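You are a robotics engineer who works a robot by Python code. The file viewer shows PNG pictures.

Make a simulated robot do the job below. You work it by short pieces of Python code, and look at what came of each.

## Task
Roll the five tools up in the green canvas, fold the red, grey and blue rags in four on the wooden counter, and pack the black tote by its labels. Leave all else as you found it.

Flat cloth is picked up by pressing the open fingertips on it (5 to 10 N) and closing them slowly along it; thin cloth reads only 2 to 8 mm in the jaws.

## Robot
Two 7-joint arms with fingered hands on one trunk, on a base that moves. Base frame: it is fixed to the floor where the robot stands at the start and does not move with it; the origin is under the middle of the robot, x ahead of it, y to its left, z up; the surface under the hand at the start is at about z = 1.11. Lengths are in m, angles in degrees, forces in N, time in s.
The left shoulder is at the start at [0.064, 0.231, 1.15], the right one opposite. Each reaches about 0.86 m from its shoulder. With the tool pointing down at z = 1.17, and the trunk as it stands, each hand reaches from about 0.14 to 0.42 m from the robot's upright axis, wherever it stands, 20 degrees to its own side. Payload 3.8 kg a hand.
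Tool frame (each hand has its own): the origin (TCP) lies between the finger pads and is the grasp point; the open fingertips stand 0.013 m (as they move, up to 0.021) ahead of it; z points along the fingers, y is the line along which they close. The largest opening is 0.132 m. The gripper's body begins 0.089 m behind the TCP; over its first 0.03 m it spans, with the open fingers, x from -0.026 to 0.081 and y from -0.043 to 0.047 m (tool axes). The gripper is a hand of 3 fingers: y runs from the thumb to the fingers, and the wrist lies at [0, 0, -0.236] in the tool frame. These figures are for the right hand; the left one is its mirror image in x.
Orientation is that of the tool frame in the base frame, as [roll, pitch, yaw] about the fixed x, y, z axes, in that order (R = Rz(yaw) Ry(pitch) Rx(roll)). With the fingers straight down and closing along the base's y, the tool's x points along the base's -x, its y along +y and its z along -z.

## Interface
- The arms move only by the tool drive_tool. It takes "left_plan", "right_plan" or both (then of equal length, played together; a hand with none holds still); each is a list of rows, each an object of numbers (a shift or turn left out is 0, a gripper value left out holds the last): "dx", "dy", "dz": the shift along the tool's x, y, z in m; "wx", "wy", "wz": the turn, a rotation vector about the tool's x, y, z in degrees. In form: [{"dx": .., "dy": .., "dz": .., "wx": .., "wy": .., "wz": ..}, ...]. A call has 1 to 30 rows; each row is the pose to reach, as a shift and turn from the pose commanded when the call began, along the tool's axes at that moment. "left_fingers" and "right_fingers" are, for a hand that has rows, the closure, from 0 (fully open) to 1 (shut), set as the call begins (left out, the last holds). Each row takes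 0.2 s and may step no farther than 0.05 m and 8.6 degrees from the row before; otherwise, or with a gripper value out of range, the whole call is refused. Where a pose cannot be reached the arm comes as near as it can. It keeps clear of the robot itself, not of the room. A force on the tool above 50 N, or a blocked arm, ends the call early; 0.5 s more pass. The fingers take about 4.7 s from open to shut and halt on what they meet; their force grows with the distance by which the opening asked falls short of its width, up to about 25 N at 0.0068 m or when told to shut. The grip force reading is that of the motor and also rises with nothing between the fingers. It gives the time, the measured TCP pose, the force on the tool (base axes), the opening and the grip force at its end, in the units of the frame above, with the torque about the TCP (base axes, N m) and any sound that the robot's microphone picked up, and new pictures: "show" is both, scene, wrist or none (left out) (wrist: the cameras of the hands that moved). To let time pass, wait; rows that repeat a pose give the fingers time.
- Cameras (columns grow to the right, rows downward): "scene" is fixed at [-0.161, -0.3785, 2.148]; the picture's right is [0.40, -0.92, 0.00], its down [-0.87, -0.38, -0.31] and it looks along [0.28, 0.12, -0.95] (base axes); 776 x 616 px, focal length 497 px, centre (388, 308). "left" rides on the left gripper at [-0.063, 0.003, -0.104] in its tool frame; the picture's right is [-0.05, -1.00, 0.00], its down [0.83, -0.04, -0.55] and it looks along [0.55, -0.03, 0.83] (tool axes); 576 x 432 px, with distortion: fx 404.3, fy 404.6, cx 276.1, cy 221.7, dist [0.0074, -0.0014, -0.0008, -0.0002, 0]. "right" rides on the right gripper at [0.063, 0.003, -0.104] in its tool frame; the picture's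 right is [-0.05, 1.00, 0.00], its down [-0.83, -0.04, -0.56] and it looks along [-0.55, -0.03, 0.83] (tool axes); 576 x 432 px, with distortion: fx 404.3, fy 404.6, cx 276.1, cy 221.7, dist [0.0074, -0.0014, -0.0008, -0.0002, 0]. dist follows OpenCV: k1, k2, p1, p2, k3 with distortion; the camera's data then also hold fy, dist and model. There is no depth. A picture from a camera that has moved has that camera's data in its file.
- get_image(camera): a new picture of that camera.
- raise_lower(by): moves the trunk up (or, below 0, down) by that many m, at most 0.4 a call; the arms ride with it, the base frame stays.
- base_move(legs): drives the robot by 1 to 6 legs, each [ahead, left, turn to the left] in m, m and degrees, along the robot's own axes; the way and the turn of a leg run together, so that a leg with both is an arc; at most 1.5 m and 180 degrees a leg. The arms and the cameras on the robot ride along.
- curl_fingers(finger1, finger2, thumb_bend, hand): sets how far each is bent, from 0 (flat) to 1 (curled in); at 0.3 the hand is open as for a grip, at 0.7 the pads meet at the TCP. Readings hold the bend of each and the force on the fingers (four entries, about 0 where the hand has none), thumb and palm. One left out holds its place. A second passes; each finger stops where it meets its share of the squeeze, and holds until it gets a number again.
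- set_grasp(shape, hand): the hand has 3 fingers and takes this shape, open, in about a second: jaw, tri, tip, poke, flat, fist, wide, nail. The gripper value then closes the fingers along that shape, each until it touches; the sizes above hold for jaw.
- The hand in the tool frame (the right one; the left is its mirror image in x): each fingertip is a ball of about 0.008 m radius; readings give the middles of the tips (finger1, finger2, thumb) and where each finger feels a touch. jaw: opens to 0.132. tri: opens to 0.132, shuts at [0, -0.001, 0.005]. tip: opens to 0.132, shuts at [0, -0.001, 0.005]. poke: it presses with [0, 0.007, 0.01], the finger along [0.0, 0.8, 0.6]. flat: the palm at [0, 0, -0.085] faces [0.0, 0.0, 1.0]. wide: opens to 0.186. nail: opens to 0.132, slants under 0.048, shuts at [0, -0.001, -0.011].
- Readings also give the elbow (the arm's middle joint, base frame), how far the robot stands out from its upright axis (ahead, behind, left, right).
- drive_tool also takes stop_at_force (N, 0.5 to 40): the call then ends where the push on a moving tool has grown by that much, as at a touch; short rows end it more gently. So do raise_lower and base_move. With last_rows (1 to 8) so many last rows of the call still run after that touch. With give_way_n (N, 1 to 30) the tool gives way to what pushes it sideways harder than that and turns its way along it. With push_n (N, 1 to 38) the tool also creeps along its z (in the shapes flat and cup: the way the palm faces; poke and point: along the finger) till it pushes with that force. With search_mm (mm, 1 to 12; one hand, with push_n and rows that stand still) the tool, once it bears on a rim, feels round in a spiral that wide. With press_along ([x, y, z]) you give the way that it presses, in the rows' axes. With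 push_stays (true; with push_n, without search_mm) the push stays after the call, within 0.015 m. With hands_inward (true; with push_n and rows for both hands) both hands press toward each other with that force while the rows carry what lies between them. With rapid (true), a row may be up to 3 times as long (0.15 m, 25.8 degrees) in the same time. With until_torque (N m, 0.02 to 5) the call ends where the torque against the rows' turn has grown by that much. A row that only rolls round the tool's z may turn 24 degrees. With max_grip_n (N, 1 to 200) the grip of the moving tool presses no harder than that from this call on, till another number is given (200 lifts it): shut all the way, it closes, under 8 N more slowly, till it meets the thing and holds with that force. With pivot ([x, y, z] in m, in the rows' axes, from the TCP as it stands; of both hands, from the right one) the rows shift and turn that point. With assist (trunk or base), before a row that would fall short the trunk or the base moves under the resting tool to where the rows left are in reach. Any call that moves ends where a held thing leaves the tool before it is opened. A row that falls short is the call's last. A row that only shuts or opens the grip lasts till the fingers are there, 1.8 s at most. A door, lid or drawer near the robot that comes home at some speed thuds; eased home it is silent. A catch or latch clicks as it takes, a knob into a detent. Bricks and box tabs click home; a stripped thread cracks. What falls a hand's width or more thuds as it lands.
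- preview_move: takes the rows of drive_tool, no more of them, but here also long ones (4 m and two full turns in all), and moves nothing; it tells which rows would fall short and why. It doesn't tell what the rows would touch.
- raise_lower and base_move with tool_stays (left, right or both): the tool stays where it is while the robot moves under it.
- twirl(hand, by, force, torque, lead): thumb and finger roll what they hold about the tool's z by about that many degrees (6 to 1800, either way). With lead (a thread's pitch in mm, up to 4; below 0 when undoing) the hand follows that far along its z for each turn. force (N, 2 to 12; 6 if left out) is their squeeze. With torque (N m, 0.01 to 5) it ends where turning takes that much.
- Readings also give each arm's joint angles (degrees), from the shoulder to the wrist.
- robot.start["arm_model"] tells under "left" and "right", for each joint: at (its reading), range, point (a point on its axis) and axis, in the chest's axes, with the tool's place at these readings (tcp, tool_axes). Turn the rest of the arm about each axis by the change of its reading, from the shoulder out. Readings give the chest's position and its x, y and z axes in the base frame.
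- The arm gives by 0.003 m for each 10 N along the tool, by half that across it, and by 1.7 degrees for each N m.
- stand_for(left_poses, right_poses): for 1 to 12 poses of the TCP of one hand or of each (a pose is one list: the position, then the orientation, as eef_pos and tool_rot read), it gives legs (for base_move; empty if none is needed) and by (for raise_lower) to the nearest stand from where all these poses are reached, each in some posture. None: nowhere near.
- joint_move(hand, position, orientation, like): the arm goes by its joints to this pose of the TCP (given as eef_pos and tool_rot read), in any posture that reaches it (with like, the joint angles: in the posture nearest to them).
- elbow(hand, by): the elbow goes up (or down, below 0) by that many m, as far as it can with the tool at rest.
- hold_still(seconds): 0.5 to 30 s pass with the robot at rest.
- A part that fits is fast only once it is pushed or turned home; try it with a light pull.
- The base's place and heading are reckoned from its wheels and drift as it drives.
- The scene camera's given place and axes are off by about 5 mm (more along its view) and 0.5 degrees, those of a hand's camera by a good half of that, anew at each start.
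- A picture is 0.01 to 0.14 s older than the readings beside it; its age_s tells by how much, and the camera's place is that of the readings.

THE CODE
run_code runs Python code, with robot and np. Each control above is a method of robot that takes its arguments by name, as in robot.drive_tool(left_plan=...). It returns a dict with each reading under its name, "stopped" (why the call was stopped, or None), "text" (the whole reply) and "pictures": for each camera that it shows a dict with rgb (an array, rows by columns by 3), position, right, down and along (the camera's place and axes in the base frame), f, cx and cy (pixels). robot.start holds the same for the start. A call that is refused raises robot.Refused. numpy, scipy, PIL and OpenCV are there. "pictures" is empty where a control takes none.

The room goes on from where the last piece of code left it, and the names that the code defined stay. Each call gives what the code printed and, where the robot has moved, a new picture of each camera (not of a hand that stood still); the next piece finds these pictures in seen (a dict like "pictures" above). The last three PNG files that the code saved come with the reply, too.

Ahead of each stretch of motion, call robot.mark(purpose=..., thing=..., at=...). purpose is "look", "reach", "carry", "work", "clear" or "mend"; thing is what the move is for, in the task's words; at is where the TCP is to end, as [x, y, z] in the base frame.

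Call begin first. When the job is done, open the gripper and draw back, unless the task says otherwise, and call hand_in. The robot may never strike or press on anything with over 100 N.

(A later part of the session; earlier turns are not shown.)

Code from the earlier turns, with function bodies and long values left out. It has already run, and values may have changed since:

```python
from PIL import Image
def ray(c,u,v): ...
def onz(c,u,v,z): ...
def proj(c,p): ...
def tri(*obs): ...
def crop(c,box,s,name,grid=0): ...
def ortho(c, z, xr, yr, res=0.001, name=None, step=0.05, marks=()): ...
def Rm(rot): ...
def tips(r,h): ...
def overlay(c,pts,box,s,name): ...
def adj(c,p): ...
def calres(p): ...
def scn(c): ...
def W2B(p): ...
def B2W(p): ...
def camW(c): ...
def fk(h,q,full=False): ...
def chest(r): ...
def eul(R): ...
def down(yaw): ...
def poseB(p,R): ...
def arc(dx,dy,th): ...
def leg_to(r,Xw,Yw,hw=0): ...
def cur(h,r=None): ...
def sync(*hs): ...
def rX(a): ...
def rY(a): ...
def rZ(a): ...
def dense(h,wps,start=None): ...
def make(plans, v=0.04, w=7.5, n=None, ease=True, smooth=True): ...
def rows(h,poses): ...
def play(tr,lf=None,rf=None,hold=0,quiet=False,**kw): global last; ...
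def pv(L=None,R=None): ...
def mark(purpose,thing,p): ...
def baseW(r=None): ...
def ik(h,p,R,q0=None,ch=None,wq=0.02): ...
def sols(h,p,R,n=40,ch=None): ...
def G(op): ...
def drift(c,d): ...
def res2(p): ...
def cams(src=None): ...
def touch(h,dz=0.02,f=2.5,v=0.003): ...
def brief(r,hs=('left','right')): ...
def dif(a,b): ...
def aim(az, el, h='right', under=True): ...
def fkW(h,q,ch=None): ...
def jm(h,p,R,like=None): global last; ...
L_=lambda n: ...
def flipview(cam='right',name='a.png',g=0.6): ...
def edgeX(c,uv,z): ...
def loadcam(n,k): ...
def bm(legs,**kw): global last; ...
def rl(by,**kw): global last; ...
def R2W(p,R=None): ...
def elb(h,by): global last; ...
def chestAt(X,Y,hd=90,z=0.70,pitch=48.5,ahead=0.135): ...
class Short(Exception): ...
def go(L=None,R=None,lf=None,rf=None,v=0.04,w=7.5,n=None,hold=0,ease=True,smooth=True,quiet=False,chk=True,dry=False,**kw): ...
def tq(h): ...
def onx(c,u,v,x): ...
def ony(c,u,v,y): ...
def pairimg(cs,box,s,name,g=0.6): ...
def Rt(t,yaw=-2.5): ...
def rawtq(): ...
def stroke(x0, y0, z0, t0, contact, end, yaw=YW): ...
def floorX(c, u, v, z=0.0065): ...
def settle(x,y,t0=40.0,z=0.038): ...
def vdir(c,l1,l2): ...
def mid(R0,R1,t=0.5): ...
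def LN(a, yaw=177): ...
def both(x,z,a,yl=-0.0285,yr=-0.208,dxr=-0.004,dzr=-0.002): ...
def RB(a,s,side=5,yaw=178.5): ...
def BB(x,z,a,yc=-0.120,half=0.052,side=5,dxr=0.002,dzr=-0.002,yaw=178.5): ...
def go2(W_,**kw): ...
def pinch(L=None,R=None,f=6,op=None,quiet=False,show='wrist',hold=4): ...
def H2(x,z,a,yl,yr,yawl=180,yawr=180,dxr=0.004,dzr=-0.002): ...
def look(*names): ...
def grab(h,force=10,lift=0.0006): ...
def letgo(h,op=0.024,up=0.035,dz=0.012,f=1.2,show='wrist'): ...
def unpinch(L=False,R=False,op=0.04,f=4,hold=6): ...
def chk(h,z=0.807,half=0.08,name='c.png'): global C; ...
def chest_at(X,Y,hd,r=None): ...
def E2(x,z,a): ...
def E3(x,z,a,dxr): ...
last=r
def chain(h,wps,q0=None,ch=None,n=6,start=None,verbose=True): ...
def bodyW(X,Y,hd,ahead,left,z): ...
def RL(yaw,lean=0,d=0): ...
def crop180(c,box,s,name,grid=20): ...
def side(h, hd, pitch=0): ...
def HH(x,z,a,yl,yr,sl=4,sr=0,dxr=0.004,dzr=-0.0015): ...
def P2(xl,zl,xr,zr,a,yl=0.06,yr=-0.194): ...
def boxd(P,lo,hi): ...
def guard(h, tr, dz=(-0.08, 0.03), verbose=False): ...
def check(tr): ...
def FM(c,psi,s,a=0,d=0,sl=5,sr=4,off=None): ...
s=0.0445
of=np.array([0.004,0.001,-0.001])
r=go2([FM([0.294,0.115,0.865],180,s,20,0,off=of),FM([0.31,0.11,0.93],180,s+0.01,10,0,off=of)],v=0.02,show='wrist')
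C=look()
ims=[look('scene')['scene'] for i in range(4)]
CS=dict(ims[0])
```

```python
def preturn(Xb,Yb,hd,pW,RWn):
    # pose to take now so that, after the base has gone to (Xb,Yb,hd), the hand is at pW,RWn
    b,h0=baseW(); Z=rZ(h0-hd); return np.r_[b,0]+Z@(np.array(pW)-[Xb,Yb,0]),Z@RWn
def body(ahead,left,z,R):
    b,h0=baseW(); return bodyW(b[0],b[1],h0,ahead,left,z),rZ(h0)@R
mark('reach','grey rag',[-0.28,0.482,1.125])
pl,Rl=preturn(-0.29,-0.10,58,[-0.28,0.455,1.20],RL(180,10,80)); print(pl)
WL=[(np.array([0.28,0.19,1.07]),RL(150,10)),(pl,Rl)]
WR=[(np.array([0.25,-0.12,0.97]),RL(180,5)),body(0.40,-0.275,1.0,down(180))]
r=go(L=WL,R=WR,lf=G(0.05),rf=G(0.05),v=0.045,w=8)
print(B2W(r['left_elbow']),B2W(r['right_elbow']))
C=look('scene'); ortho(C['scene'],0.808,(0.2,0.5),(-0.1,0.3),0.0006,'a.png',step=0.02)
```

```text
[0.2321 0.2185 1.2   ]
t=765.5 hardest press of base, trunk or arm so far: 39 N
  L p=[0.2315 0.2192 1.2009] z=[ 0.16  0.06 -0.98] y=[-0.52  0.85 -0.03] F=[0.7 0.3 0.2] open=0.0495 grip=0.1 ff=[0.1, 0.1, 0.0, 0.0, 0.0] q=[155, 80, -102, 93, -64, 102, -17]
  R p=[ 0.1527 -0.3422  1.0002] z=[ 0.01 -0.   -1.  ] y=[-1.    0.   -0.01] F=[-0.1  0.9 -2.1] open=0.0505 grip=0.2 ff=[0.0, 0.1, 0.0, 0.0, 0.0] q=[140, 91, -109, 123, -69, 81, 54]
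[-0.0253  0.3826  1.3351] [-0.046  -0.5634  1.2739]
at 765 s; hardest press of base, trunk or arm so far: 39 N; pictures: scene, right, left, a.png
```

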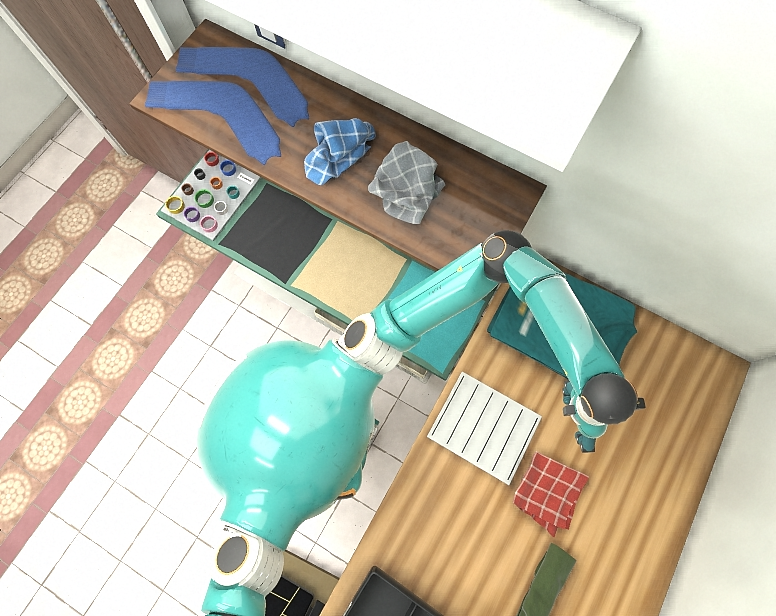

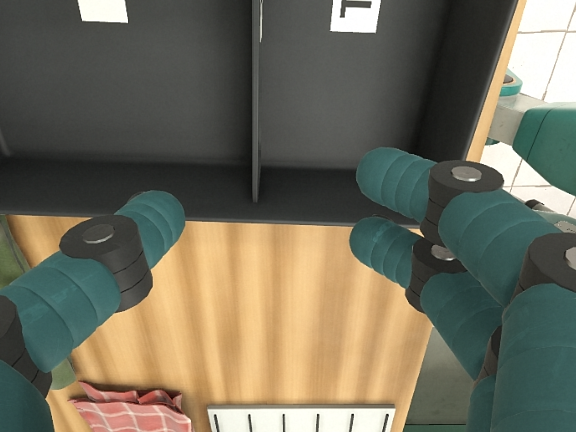

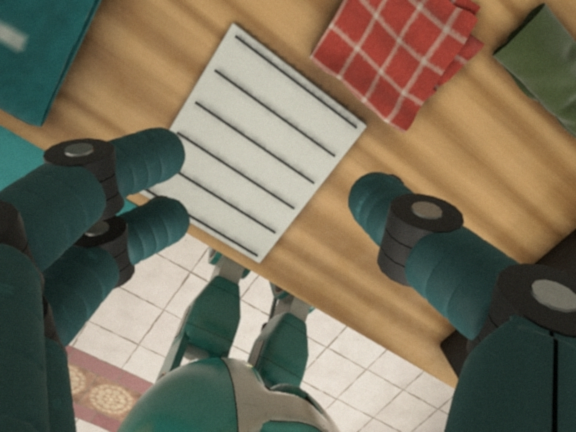

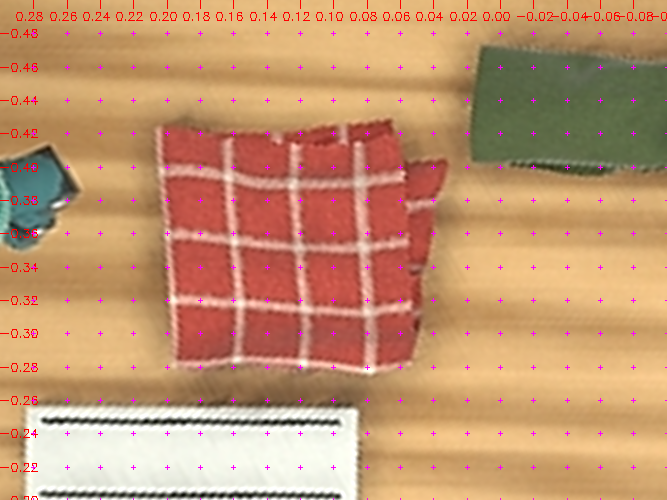

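```python
r=bm([leg_to(last,-0.29,-0.10,58)])
C=look('scene','left')
ortho(C['left'],1.114,(-0.40,-0.16),(0.38,0.60),0.0004,'a.png',step=0.02)
```

```text
t=768.6 hardest press of base, trunk or arm so far: 39 N
  L p=[-0.2971  0.456   1.2002] z=[ 0.03  0.17 -0.98] y=[-1.   -0.03 -0.03] F=[0.1 0.5 0.2] open=0.0495 grip=0.0 ff=[0.1, 0.0, 0.0, 0.2, 0.0] q=[155, 80, -103, 93, -64, 102, -17]
  R p=[0.1498 0.1067 1.    ] z=[ 0.  0. -1.] y=[-0.5  -0.86 -0.  ] F=[-0.6  0.4 -2. ] open=0.0505 grip=0.1 ff=[0.1, 0.0, 0.1, 0.1, 0.0] q=[139, 91, -109, 123, -69, 81, 54]
base (array([-0.2898, -0.1027]), np.float64(59.26927540719963)) elbows [-0.57  0.31  1.34] [ 0.24 -0.18  1.27] [0.53, 0.28, 0.53, 0.57]
at 769 s; hardest press of base, trunk or arm so far: 39 N; pictures: scene, right, left, a.png
```

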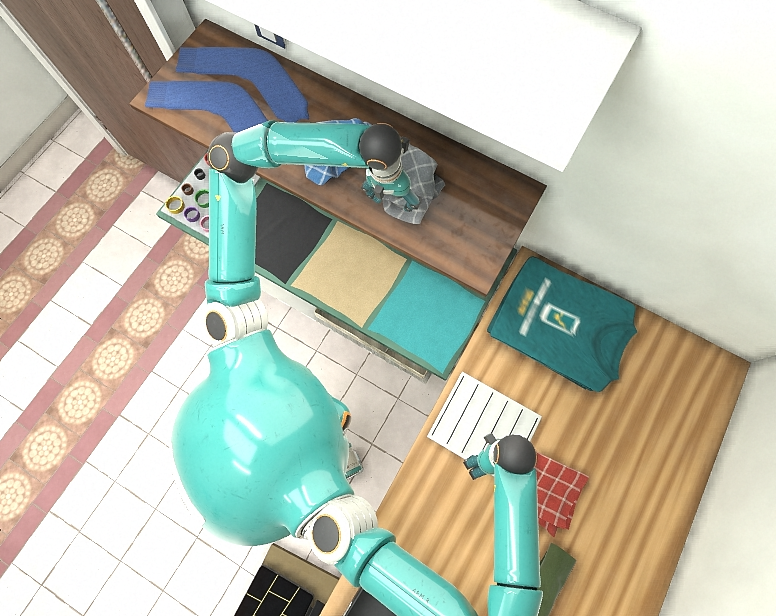

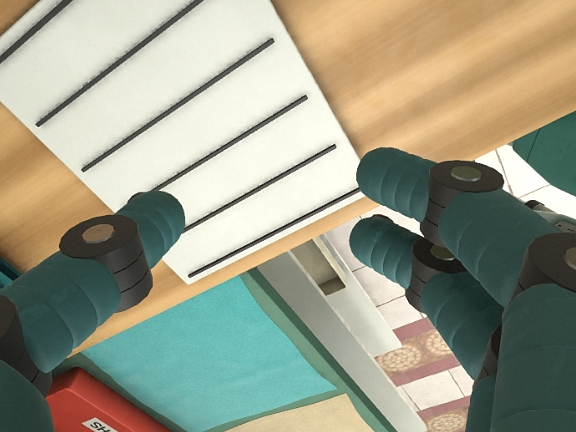

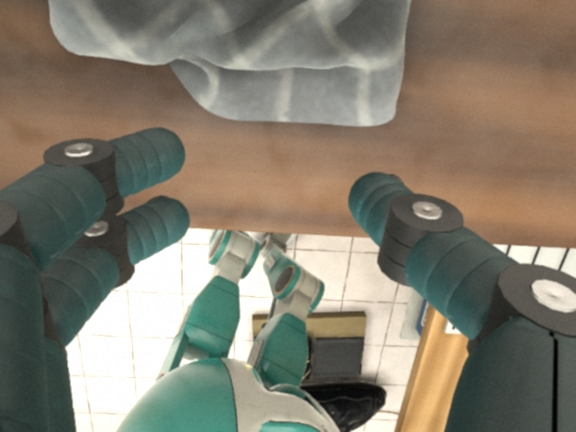

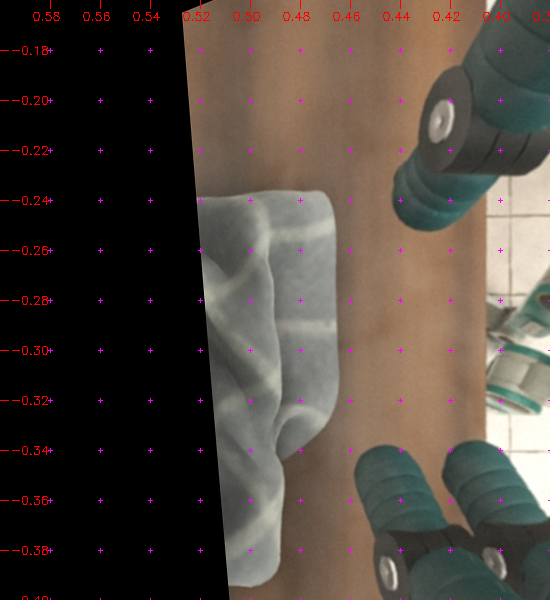

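```python
r=go(L=[(np.array([-0.283,0.484,1.165]),down(180)),(np.array([-0.283,0.486,1.137]),down(180))],v=0.02,stop_at_force=3,quiet=True)
r=touch('left',0.02,2.5,v=0.005)
r=pinch(L=True,f=7,hold=6)
print(last['left_fingertips'])
Image.fromarray(r['pictures']['left']['rgb']).save('a.png')
mark('carry','grey rag',[0.26,0.0,1.34])
r=go(L=[np.array([-0.283,0.478,1.168])],v=0.018,hold=1,show='wrist')
print(last['left_fingertips'])
```

```text
t=773.7 STOPPED: stopped in row 5 (left hand): the force on the tool changed by as much as was asked; the commanded pose now li hardest press of base, trunk or arm so far: 39 N
  L p=[-0.283   0.4855  1.1265] z=[-0.  0. -1.] y=[-1.  0.  0.] F=[0.1 0.6 0.9] open=0.0500 grip=0.1 ff=[0.1, 0.1, 0.0, 0.1, 0.0] q=[143, 76, -103, 86, -61, 98, -24]
pressed {'left': np.float64(1.125)} {'left': 6.4}
t=780.0 hardest press of base, trunk or arm so far: 39 N
  L p=[-0.2823  0.4857  1.1251] z=[ 0.  0. -1.] y=[-1.  0. -0.] F=[-0.6  1.2  6.7] open=0.0000 grip=25.0 ff=[0.0, 0.0, 0.0, 0.1, 0.0] q=[142, 77, -103, 86, -61, 97, -24]
[[-0.0115, 0.0062, 0.0051], [0.012, 0.0025, 0.0064], [0.0007, -0.0096, 0.0035]]
t=781.3 hardest press of base, trunk or arm so far: 39 N
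  L p=[-0.2842  0.4779  1.1665] z=[-0. -0. -1.] y=[-1.  0. -0.] F=[0.1 0.7 0.3] open=0.0000 grip=24.9 ff=[0.0, 0.1, 0.0, 0.0, 0.1] q=[145, 75, -101, 82, -60, 103, -24]
[[-0.0123, 0.0026, 0.0049], [0.012, 0.0025, 0.0064], [0.0007, -0.009, 0.0026]]
at 781 s; hardest press of base, trunk or arm so far: 39 N; pictures: scene, left, a.png
```

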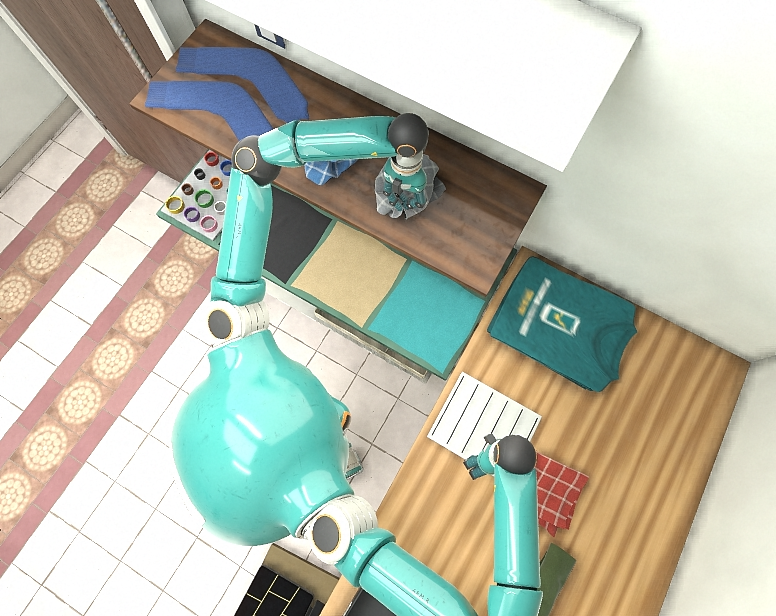

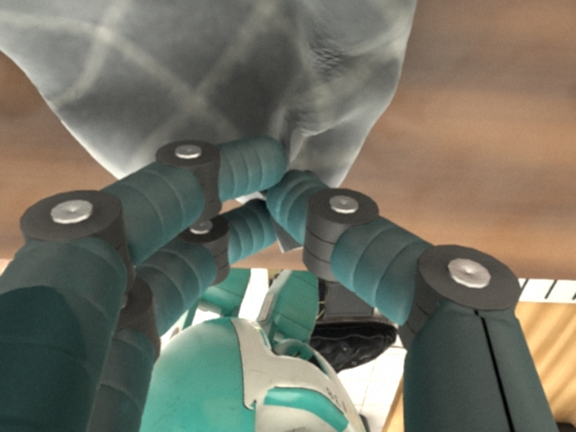

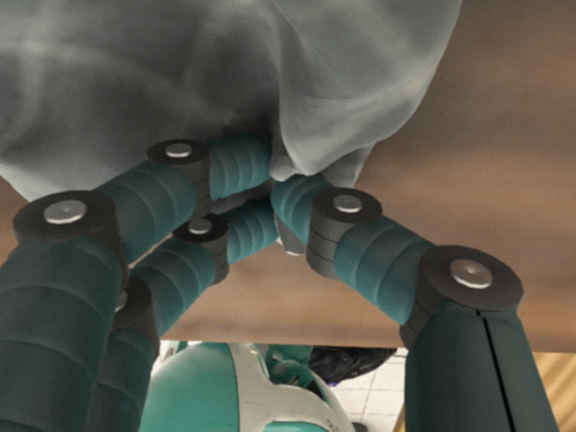

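```python
r=go(L=[(np.array([-0.275,0.425,1.245]),RL(195,22,75))],v=0.025,hold=1,show='wrist'); print(last['left_fingertips'])
```

```text
GUARD left {'upper shelf': (0.011, 2, array([-0.57,  0.29,  1.37]))}
Traceback (most recent call last):
  File "code281", line 2, in <module>
    r=go(L=[(np.array([-0.275,0.425,1.245]),RL(195,22,75))],v=0.025,hold=1,show='wrist'); print(last['left_fingertips'])
  File "code65", line 15, in go
    if chk and len(next(iter(tr.values())))>2 and not check(tr): raise Short()
                                                                 ^^^^^^^^^^^^^
Short
at 781 s; hardest press of base, trunk or arm so far: 39 N; pictures: scene
```

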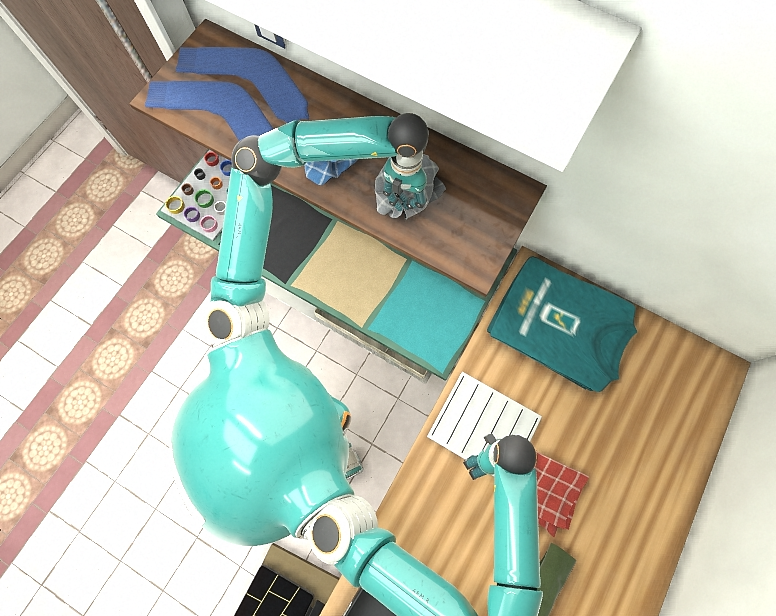

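```python
r=go(L=[(np.array([-0.28,0.45,1.19]),RL(188,17,80)),(np.array([-0.275,0.42,1.26]),RL(200,30,72))],v=0.025,hold=1,show='wrist'); print(last['left_fingertips'])
```

```text
t=783.4 hardest press of base, trunk or arm so far: 39 N
  L p=[-0.2753  0.4199  1.2588] z=[ 0.16  0.47 -0.87] y=[-0.91 -0.27 -0.31] F=[0.3 0.  0. ] open=0.0000 grip=24.7 ff=[0.0, 0.0, 0.0, 0.0, 0.1] q=[157, 83, -88, 107, -74, 101, 15]
[[-0.0117, 0.0026, 0.0032], [0.012, 0.0025, 0.0064], [-0.0003, -0.0082, 0.0031]]
at 784 s; hardest press of base, trunk or arm so far: 39 N; pictures: scene, left
```

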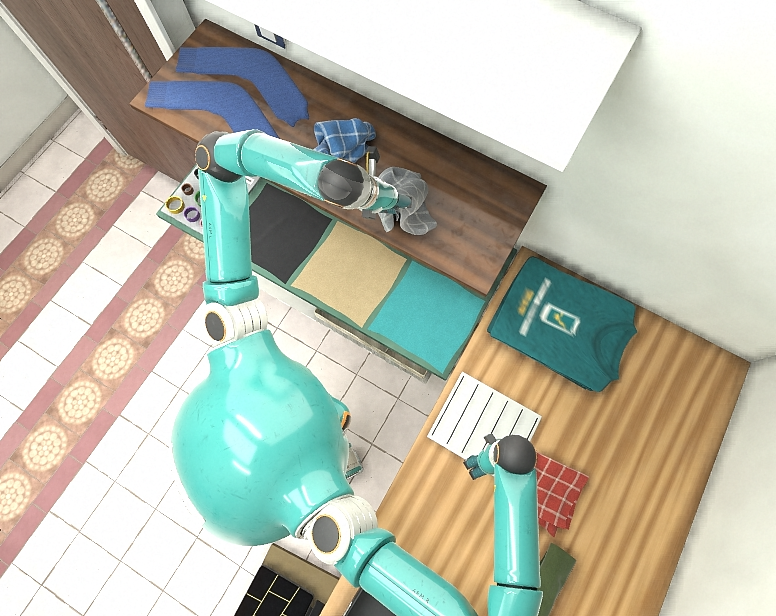

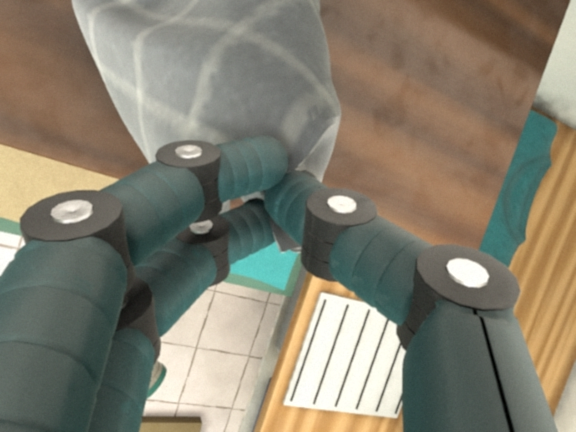

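```python
r=bm([leg_to(last,-0.305,-0.11,0)])
WL=[(np.array([0.26,0.01,1.35]),RL(165,32,5))]
WR=[(np.array([0.14,-0.25,1.03]),side('right',70,-50)),(np.array([0.175,-0.11,1.04]),side('right',52,0))]
WL=[(np.array([0.21,0.08,1.32]),RL(155,31,8))]+WL
r=go(L=WL,R=WR,rf=G(0.06),v=0.035,w=7,hold=3)
C=look(); CR1=C['right']; CL=C['left']; CS=C['scene']
crop180(C['right'],(120,0,460,432),2.3,'a.png')
print(B2W(r['right_elbow']),B2W(r['left_elbow']))
```

```text
t=786.6 hardest press of base, trunk or arm so far: 39 N
  L p=[0.1555 0.1385 1.258 ] z=[ 0.49  0.1  -0.87] y=[-0.69  0.66 -0.31] F=[ 0.3 -0.2 -0.3] open=0.0000 grip=25.0 ff=[0.1, 0.1, 0.1, 0.0, 0.0] q=[157, 83, -88, 107, -74, 101, 15]
  R p=[ 0.0943 -0.3865  1.    ] z=[ 0. -0. -1.] y=[-1.    0.01 -0.  ] F=[ 0.2  1.  -1.9] open=0.0505 grip=0.1 ff=[0.0, 0.1, 0.0, 0.1, 0.1] q=[139, 91, -109, 123, -69, 80, 54]
base (array([-0.3041, -0.1059]), np.float64(-0.8307245928003653)) elbows [-0.1   0.35  1.34] [-0.11 -0.61  1.28] [0.48, 0.28, 0.53, 0.57]
t=791.8 hardest press of base, trunk or arm so far: 39 N
  L p=[0.259  0.0099 1.3507] z=[ 0.53  0.05 -0.85] y=[-0.82  0.27 -0.5 ] F=[0.1 0.  0. ] open=0.0000 grip=24.3 ff=[0.0, 0.1, 0.1, 0.0, 0.0] q=[158, 51, -90, 63, -76, 99, 30]
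  R p=[ 0.1744 -0.1102  1.0402] z=[0.62 0.79 0.  ] y=[-0.79  0.62 -0.  ] F=[ 0.5 -0.  -3. ] open=0.0595 grip=0.1 ff=[0.1, 0.0, 0.0, 0.1, 0.1] q=[49, 52, -35, 135, -164, 30, 134]
[-0.0755 -0.5597  0.9439] [-0.0325  0.1896  1.393 ]
at 793 s; hardest press of base, trunk or arm so far: 39 N; pictures: scene, right, left, a.png
```

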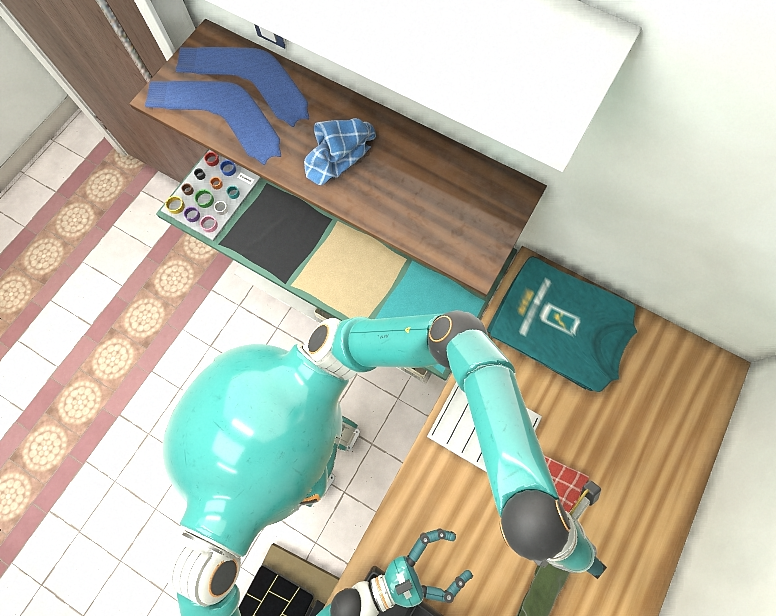

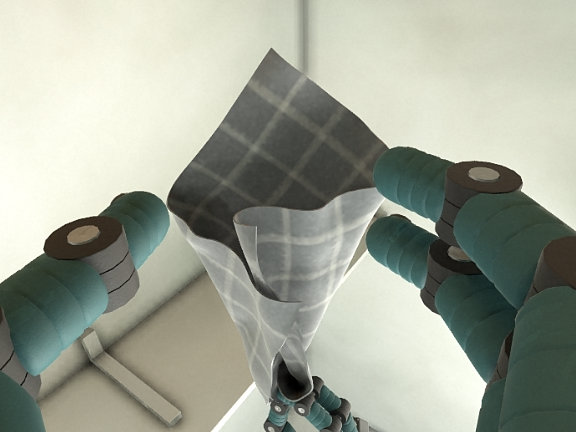

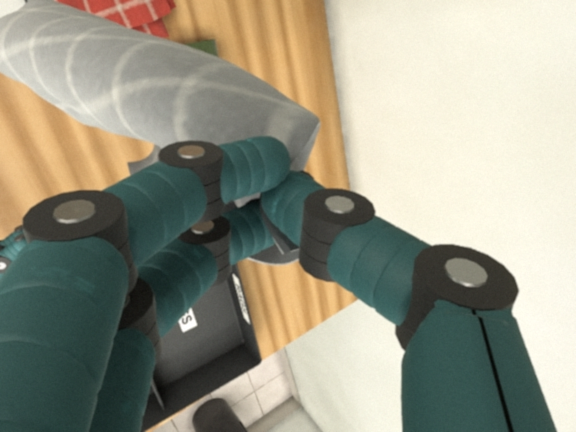

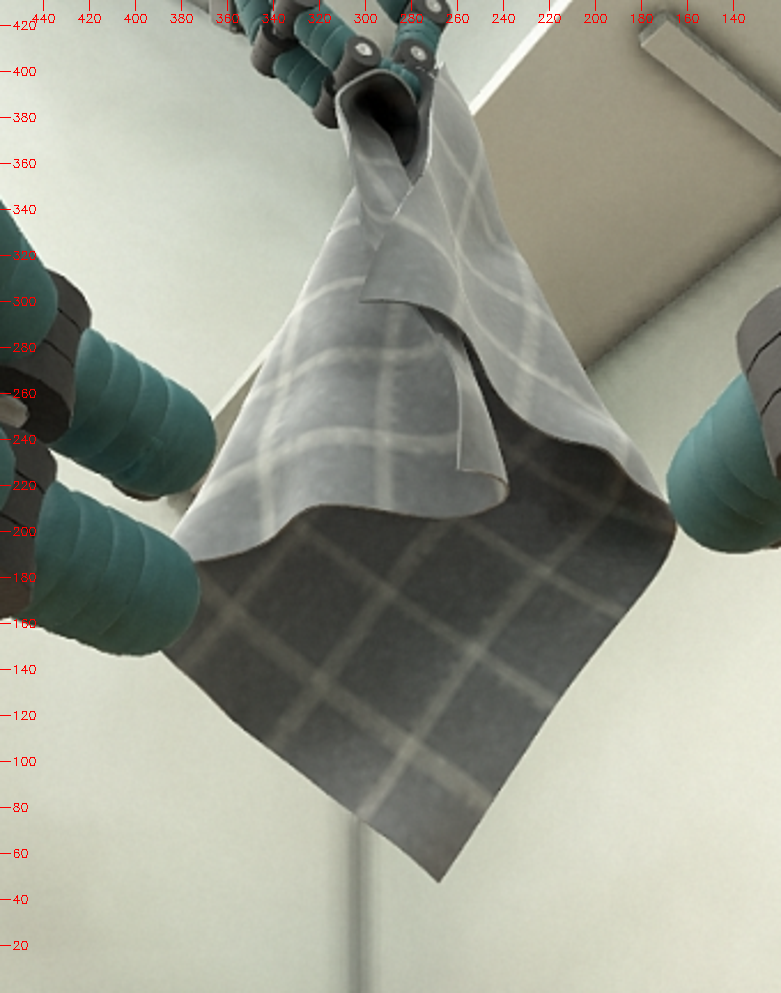

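```python
g=cur('left')[0]
P,e=tri((CR1,302,300),(CL,127,163)); print('corner1',P.round(3),e,np.linalg.norm(P-g))
for uv in [(268,48),(259,227),(302,300)]:
    o,d=ray(CR1,*uv); print(uv,[( (o+d*t).round(3).tolist(),round(np.linalg.norm(o+d*t-g),3)) for t in (0.26,0.30,0.34,0.38)])
crop180(CR1,(230,270,350,432),6,'a.png',grid=10)
crop(CL,(100,80,380,300),3.5,'b.png',grid=20)
```

```text
corner1 [ 0.24  -0.005  1.204] [0.00024204805546707486, 0.00024204805546723294] 0.14854560420317053
(268, 48) [([0.27, 0.007, 1.025], np.float64(0.326)), ([0.295, 0.037, 1.033], np.float64(0.321)), ([0.321, 0.067, 1.04], np.float64(0.322)), ([0.346, 0.098, 1.047], np.float64(0.327))]
(259, 227) [([0.253, -0.033, 1.124], np.float64(0.23)), ([0.276, -0.009, 1.147], np.float64(0.205)), ([0.298, 0.016, 1.169], np.float64(0.186)), ([0.321, 0.04, 1.192], np.float64(0.173))]
(302, 300) [([0.215, -0.04, 1.161], np.float64(0.201)), ([0.232, -0.017, 1.189], np.float64(0.166)), ([0.248, 0.006, 1.217], np.float64(0.134)), ([0.265, 0.029, 1.246], np.float64(0.107))]
at 793 s; hardest press of base, trunk or arm so far: 39 N; pictures: a.png, b.png
```

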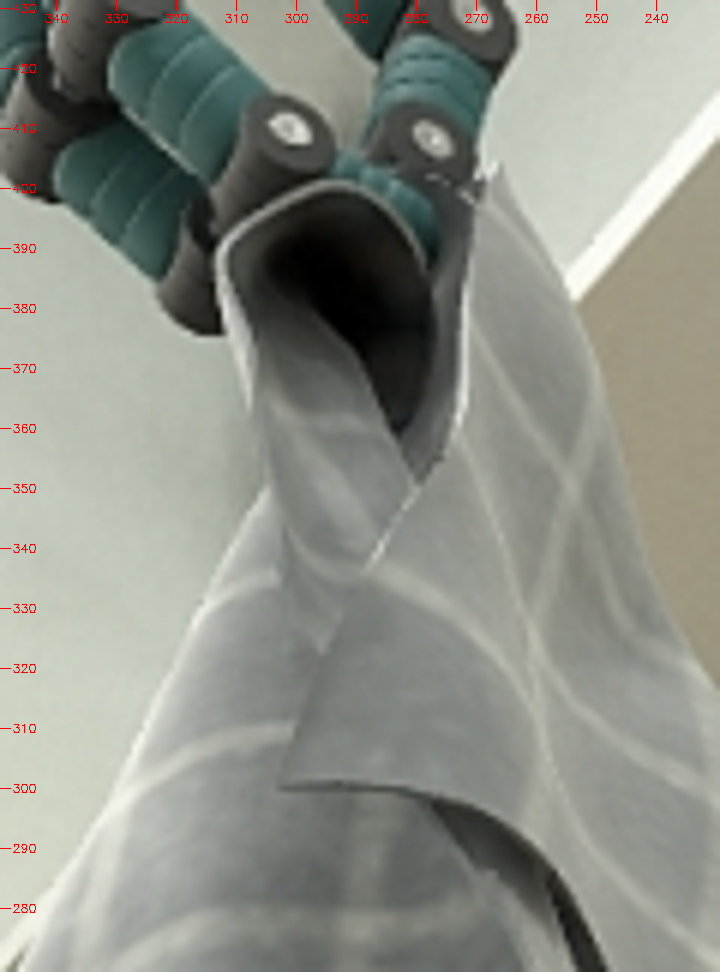

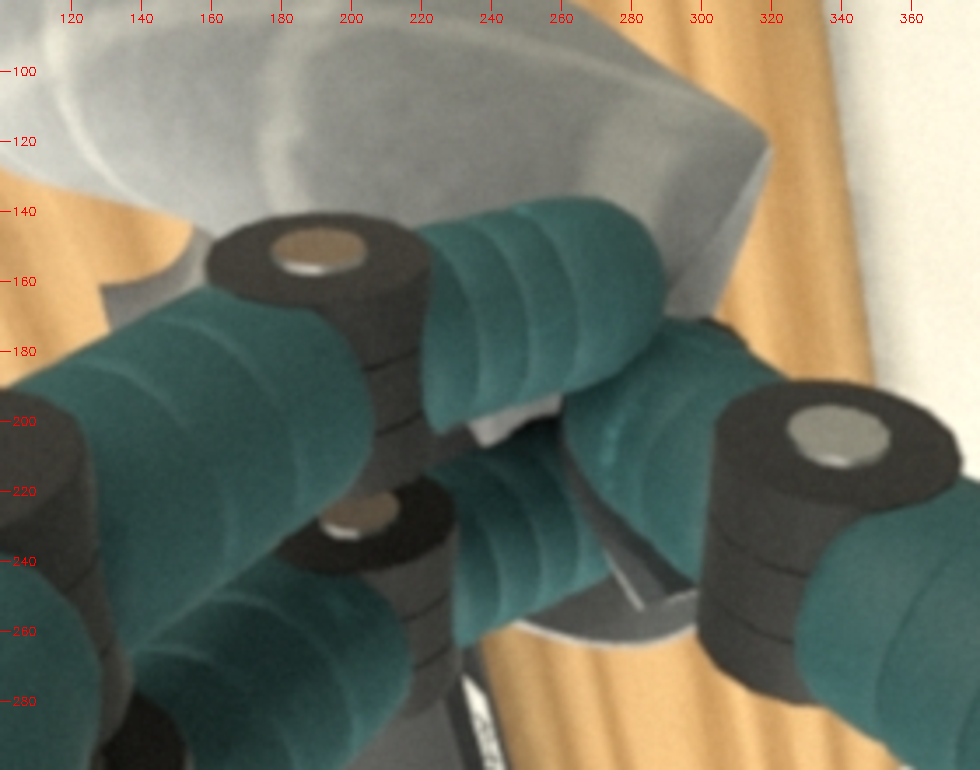

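```python
WL=[(np.array([0.22,0.05,1.375]),RL(98,36,-10))]
Rr=side('right',75,8); pc=np.array([0.276,0.02,1.08])
WR=[(pc-Rr[:,2]*0.135,Rr)]
mark('reach','grey rag',pc)
chain('left',WL); chain('right',WR)
r=go(L=WL,R=WR,rf=G(0.05),v=0.025,w=6,hold=4)
C=look(); CR1=C['right']; CL=C['left']
crop180(C['right'],(120,0,460,432),2.3,'a.png')
print(B2W(r['right_elbow']),B2W(r['left_elbow']))
```

```text
[0.22  0.05  1.375] err 0.0 [157.  65. -82.  75. -75.  98. -33.] marg 13.0 elbow [-0.06  0.26  1.38] wrist [0.08 0.07 1.57]
[ 0.241 -0.109  1.061] err 0.0 [  77.   63.  -62.  103. -157.  -23.  145.] marg 7.0 elbow [-0.01 -0.56  1.06] wrist [ 0.18 -0.34  1.03]
t=796.9 hardest press of base, trunk or arm so far: 39 N
  L p=[0.2198 0.0497 1.3753] z=[ 0.58 -0.1  -0.81] y=[-0.08  0.98 -0.18] F=[ 0.1  0.  -0.2] open=0.0000 grip=25.5 ff=[0.0, 0.1, 0.0, 0.0, 0.0] q=[156, 64, -80, 75, -76, 99, -33]
  R p=[ 0.2407 -0.1096  1.0614] z=[0.26 0.96 0.14] y=[-0.96  0.26 -0.  ] F=[ 0.5 -0.1 -2.8] open=0.0503 grip=0.0 ff=[0.0, 0.0, 0.0, 0.0, 0.0] q=[84, 65, -72, 104, -141, -26, 132]
[-0.0025 -0.5643  1.0931] [-0.0543  0.2614  1.3779]
at 798 s; hardest press of base, trunk or arm so far: 39 N; pictures: scene, right, left, a.png
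```

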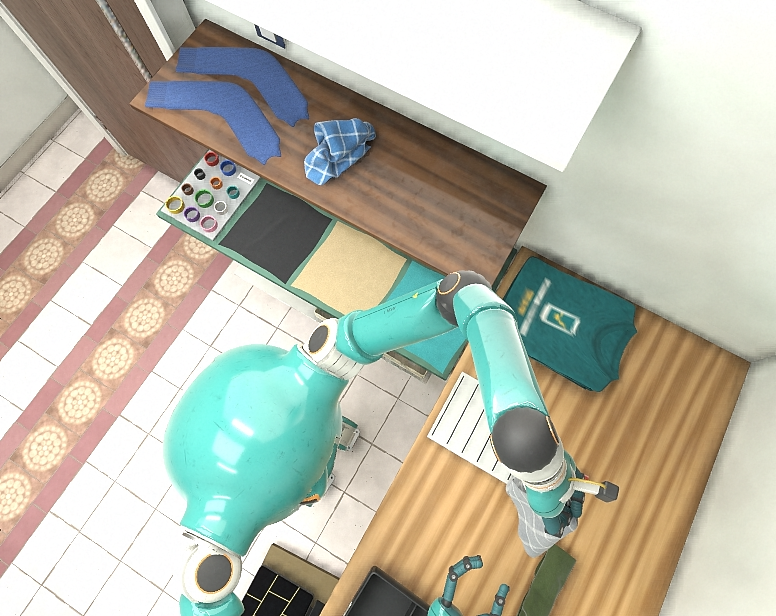

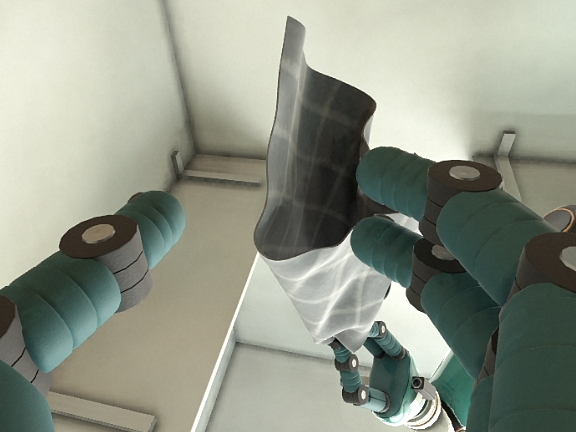

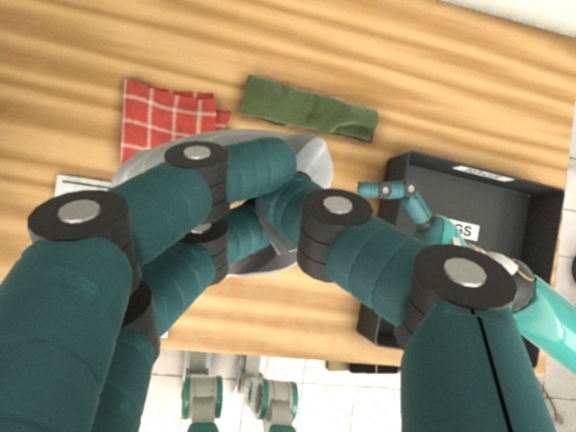

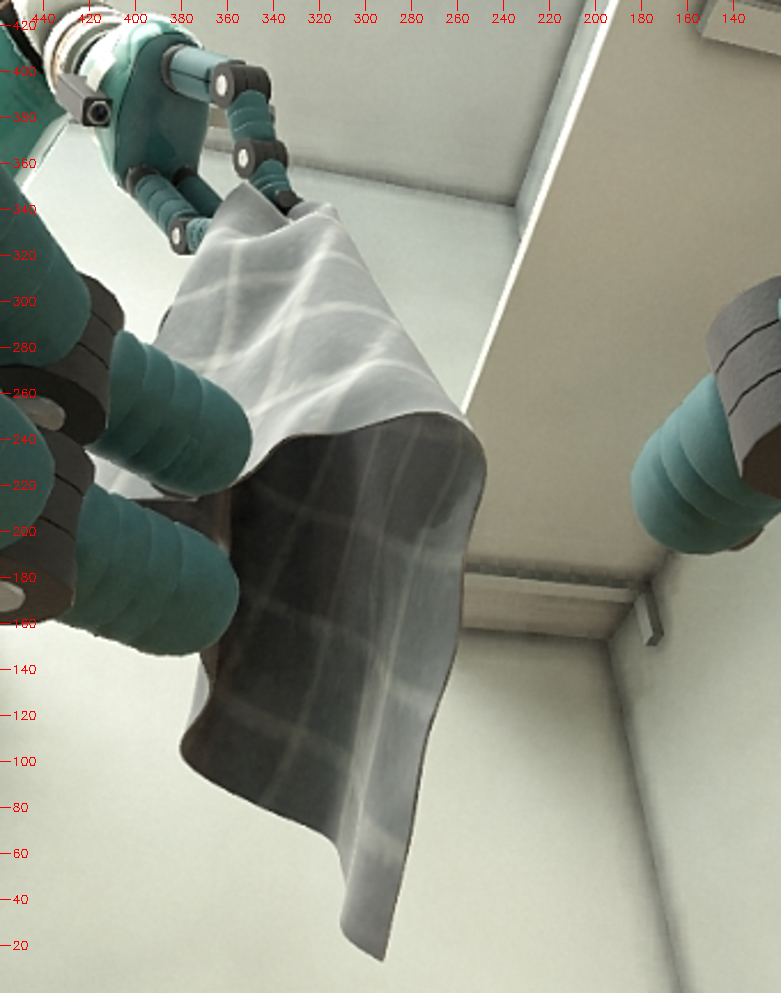

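```python
g=cur('left')[0]; o,d=ray(CR1,292,13)
for t in (0.22,0.24,0.26,0.28,0.30): P=o+d*t; print(t,P.round(3),np.linalg.norm(P-g).round(3))
```

```text
0.22 [0.262 0.007 1.04 ] 0.341
0.24 [0.267 0.026 1.045] 0.335
0.26 [0.271 0.045 1.05 ] 0.33
0.28 [0.276 0.064 1.055] 0.326
0.3 [0.28  0.082 1.06 ] 0.323
at 798 s; hardest press of base, trunk or arm so far: 39 N; pictures: none, as the robot has not moved
```

```python
Rr=side('right',83,20); pc=o+d*0.26+[0,0,0.018]
r=go(R=[(pc-Rr[:,2]*0.06,Rr)],rf=G(0.042),v=0.025,w=5,hold=1)
CR3=look('right')['right']
crop180(CR3,(150,0,450,300),3,'a.png',grid=10); print(B2W(r['right_elbow']))
crop180(CR1,(260,0,340,100),7,'b.png',grid=10)
```

```text
t=800.9 hardest press of base, trunk or arm so far: 39 N
  R p=[ 0.2634 -0.0109  1.0475] z=[0.11 0.93 0.34] y=[-0.99  0.12 -0.  ] F=[ 0.2 -0.4 -2.8] open=0.0420 grip=0.1 ff=[0.0, 0.1, 0.0, 0.1, 0.0] q=[86, 42, -75, 79, -143, -42, 131]
[ 0.0531 -0.4559  1.04  ]
at 801 s; hardest press of base, trunk or arm so far: 39 N; pictures: scene, right, a.png, b.png
```

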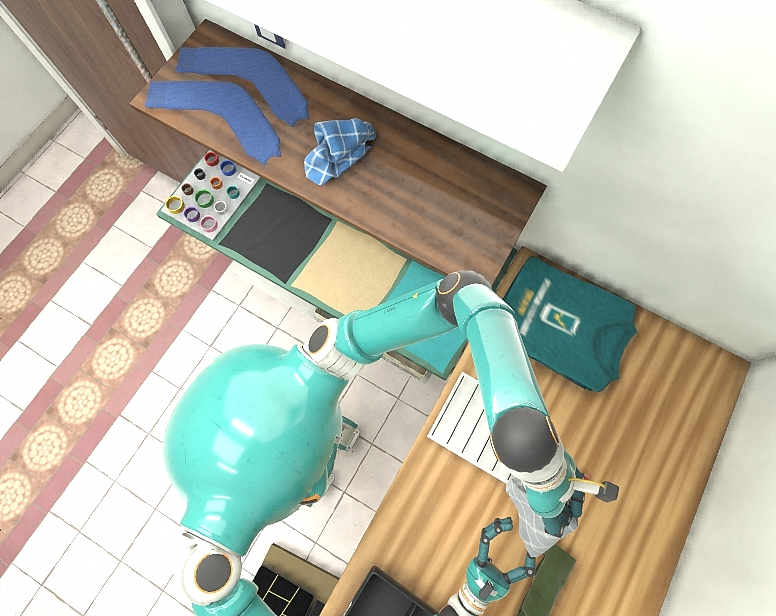

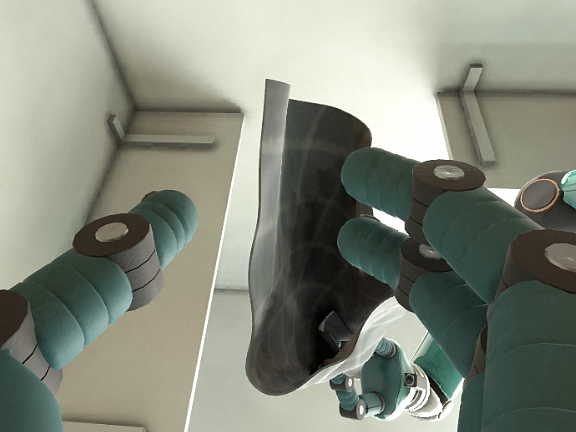

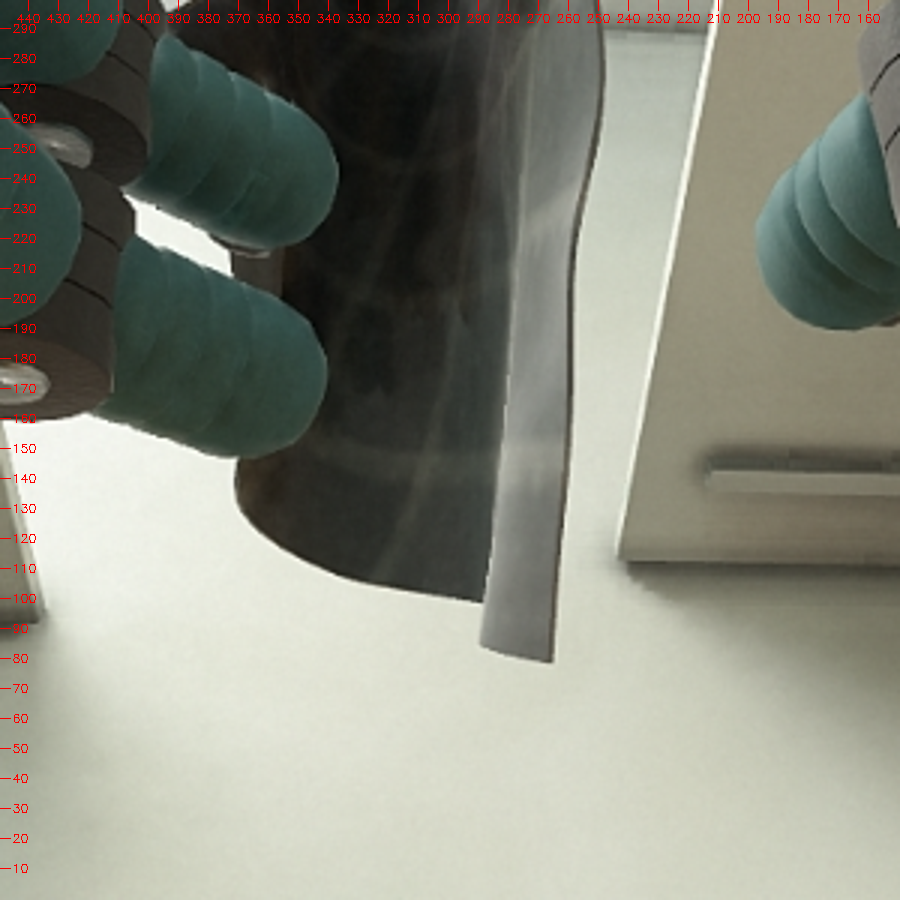

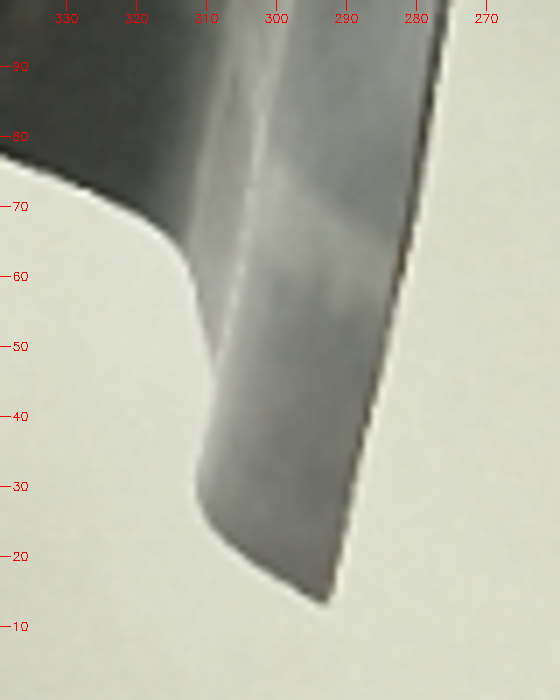

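```python
p,Rr_=cur('right')
for nm,a,b in [('tip',(292.7,13),(265.3,78.5)),('stripe on near edge',(282.5,60.5),(260.5,145)),('stripe2',(271,123),(256,232))]:
    P,e=tri((CR1,*a),(CR3,*b)); print(nm,P.round(4),round(e[0],4),(Rr_.T@(P-p)).round(4))
```

```text
tip [0.2751 0.0619 1.0543] 0.0002 [ 0.0186 -0.0029  0.0716]
stripe on near edge [0.2774 0.0452 1.0767] 0.0006 [-0.008  -0.0073  0.0639]
stripe2 [0.2784 0.0176 1.1048] 0.0009 [-0.0437 -0.0117  0.0477]
at 801 s; hardest press of base, trunk or arm so far: 39 N; pictures: none, as the robot has not moved
```

```python
tipc=p+Rr_@np.array([0.000,0.002,0.0815]); Rr=side('right',88,25); pg=tipc-Rr[:,2]*0.006
r=go(R=[(pg,Rr)],rf=G(0.034),v=0.02,w=4,show='wrist',quiet=True)
Image.fromarray(r['pictures']['right']['rgb']).rotate(180).save('a.png')
r=go(R=[None],n=1,hold=5,rf=1.0,max_grip_n=200,show='wrist'); print(last['right_fingertips'],B2W(r['right_elbow']))
```

```text
t=805.5 hardest press of base, trunk or arm so far: 39 N
  R p=[0.2695 0.0599 1.0722] z=[0.03 0.91 0.42] y=[-1.    0.04 -0.  ] F=[ 0.4 -0.2 -2.8] open=0.0000 grip=25.1 ff=[0.1, 0.1, 0.0, 0.0, 0.0] q=[92, 28, -77, 64, -141, -50, 134]
[[0.0121, 0.0019, 0.0052], [-0.012, 0.004, 0.0058], [-0.0002, -0.0032, 0.0035]] [ 0.0729 -0.374   1.0442]
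at 806 s; hardest press of base, trunk or arm so far: 39 N; pictures: scene, right, a.png
```

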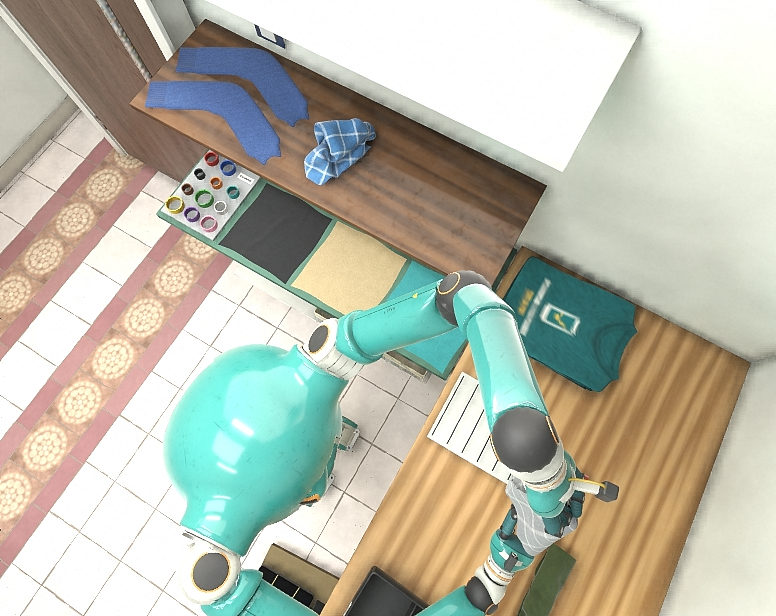

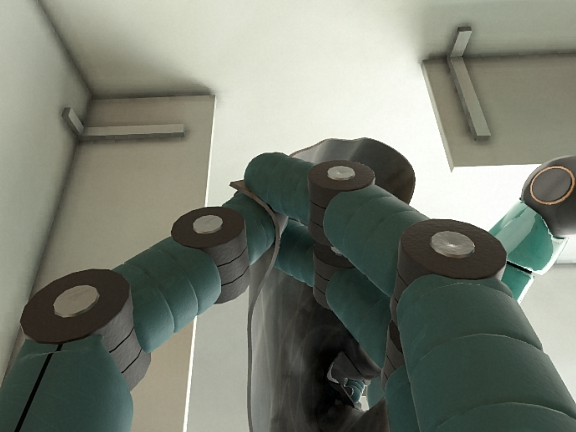

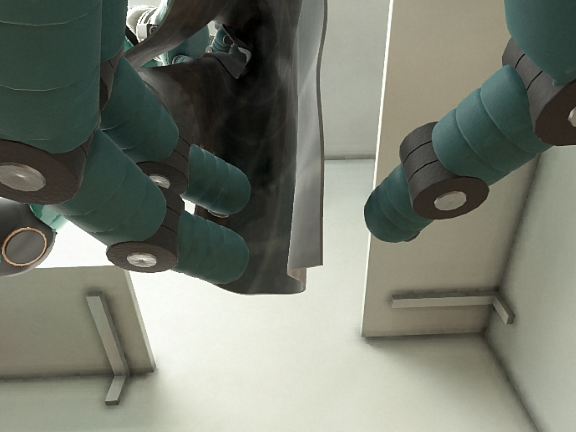

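```python
mark('work','grey rag',[0.30,-0.28,1.28])
WL=[(np.array([0.235,0.06,1.31]),RL(125,28,-10)),(np.array([0.25,0.03,1.21]),RL(160,22,-20))]
WR=[(np.array([0.285,-0.05,1.09]),side('right',85,-15)),(np.array([0.295,-0.18,1.18]),side('right',75,-55))]
r=go(L=WL,R=WR,v=0.03,w=7)
print(B2W(r['right_elbow']),B2W(r['left_elbow']))
```

```text
PREVIEW (13 rows): right hand would fall short: row 10, 11, 12, 13 (row 10: joint 3, 7 at its end (1 is at the shoulder); short by 0.029 m and 7.0 degrees; another posture of the arm reaches the last pose; with assist the robot looks for a place from which the rows are in reach)
Traceback (most recent call last):
  File "code290", line 5, in <module>
    r=go(L=WL,R=WR,v=0.03,w=7)
  File "code65", line 15, in go
    if chk and len(next(iter(tr.values())))>2 and not check(tr): raise Short()
                                                                 ^^^^^^^^^^^^^
Short
at 806 s; hardest press of base, trunk or arm so far: 39 N; pictures: scene
```

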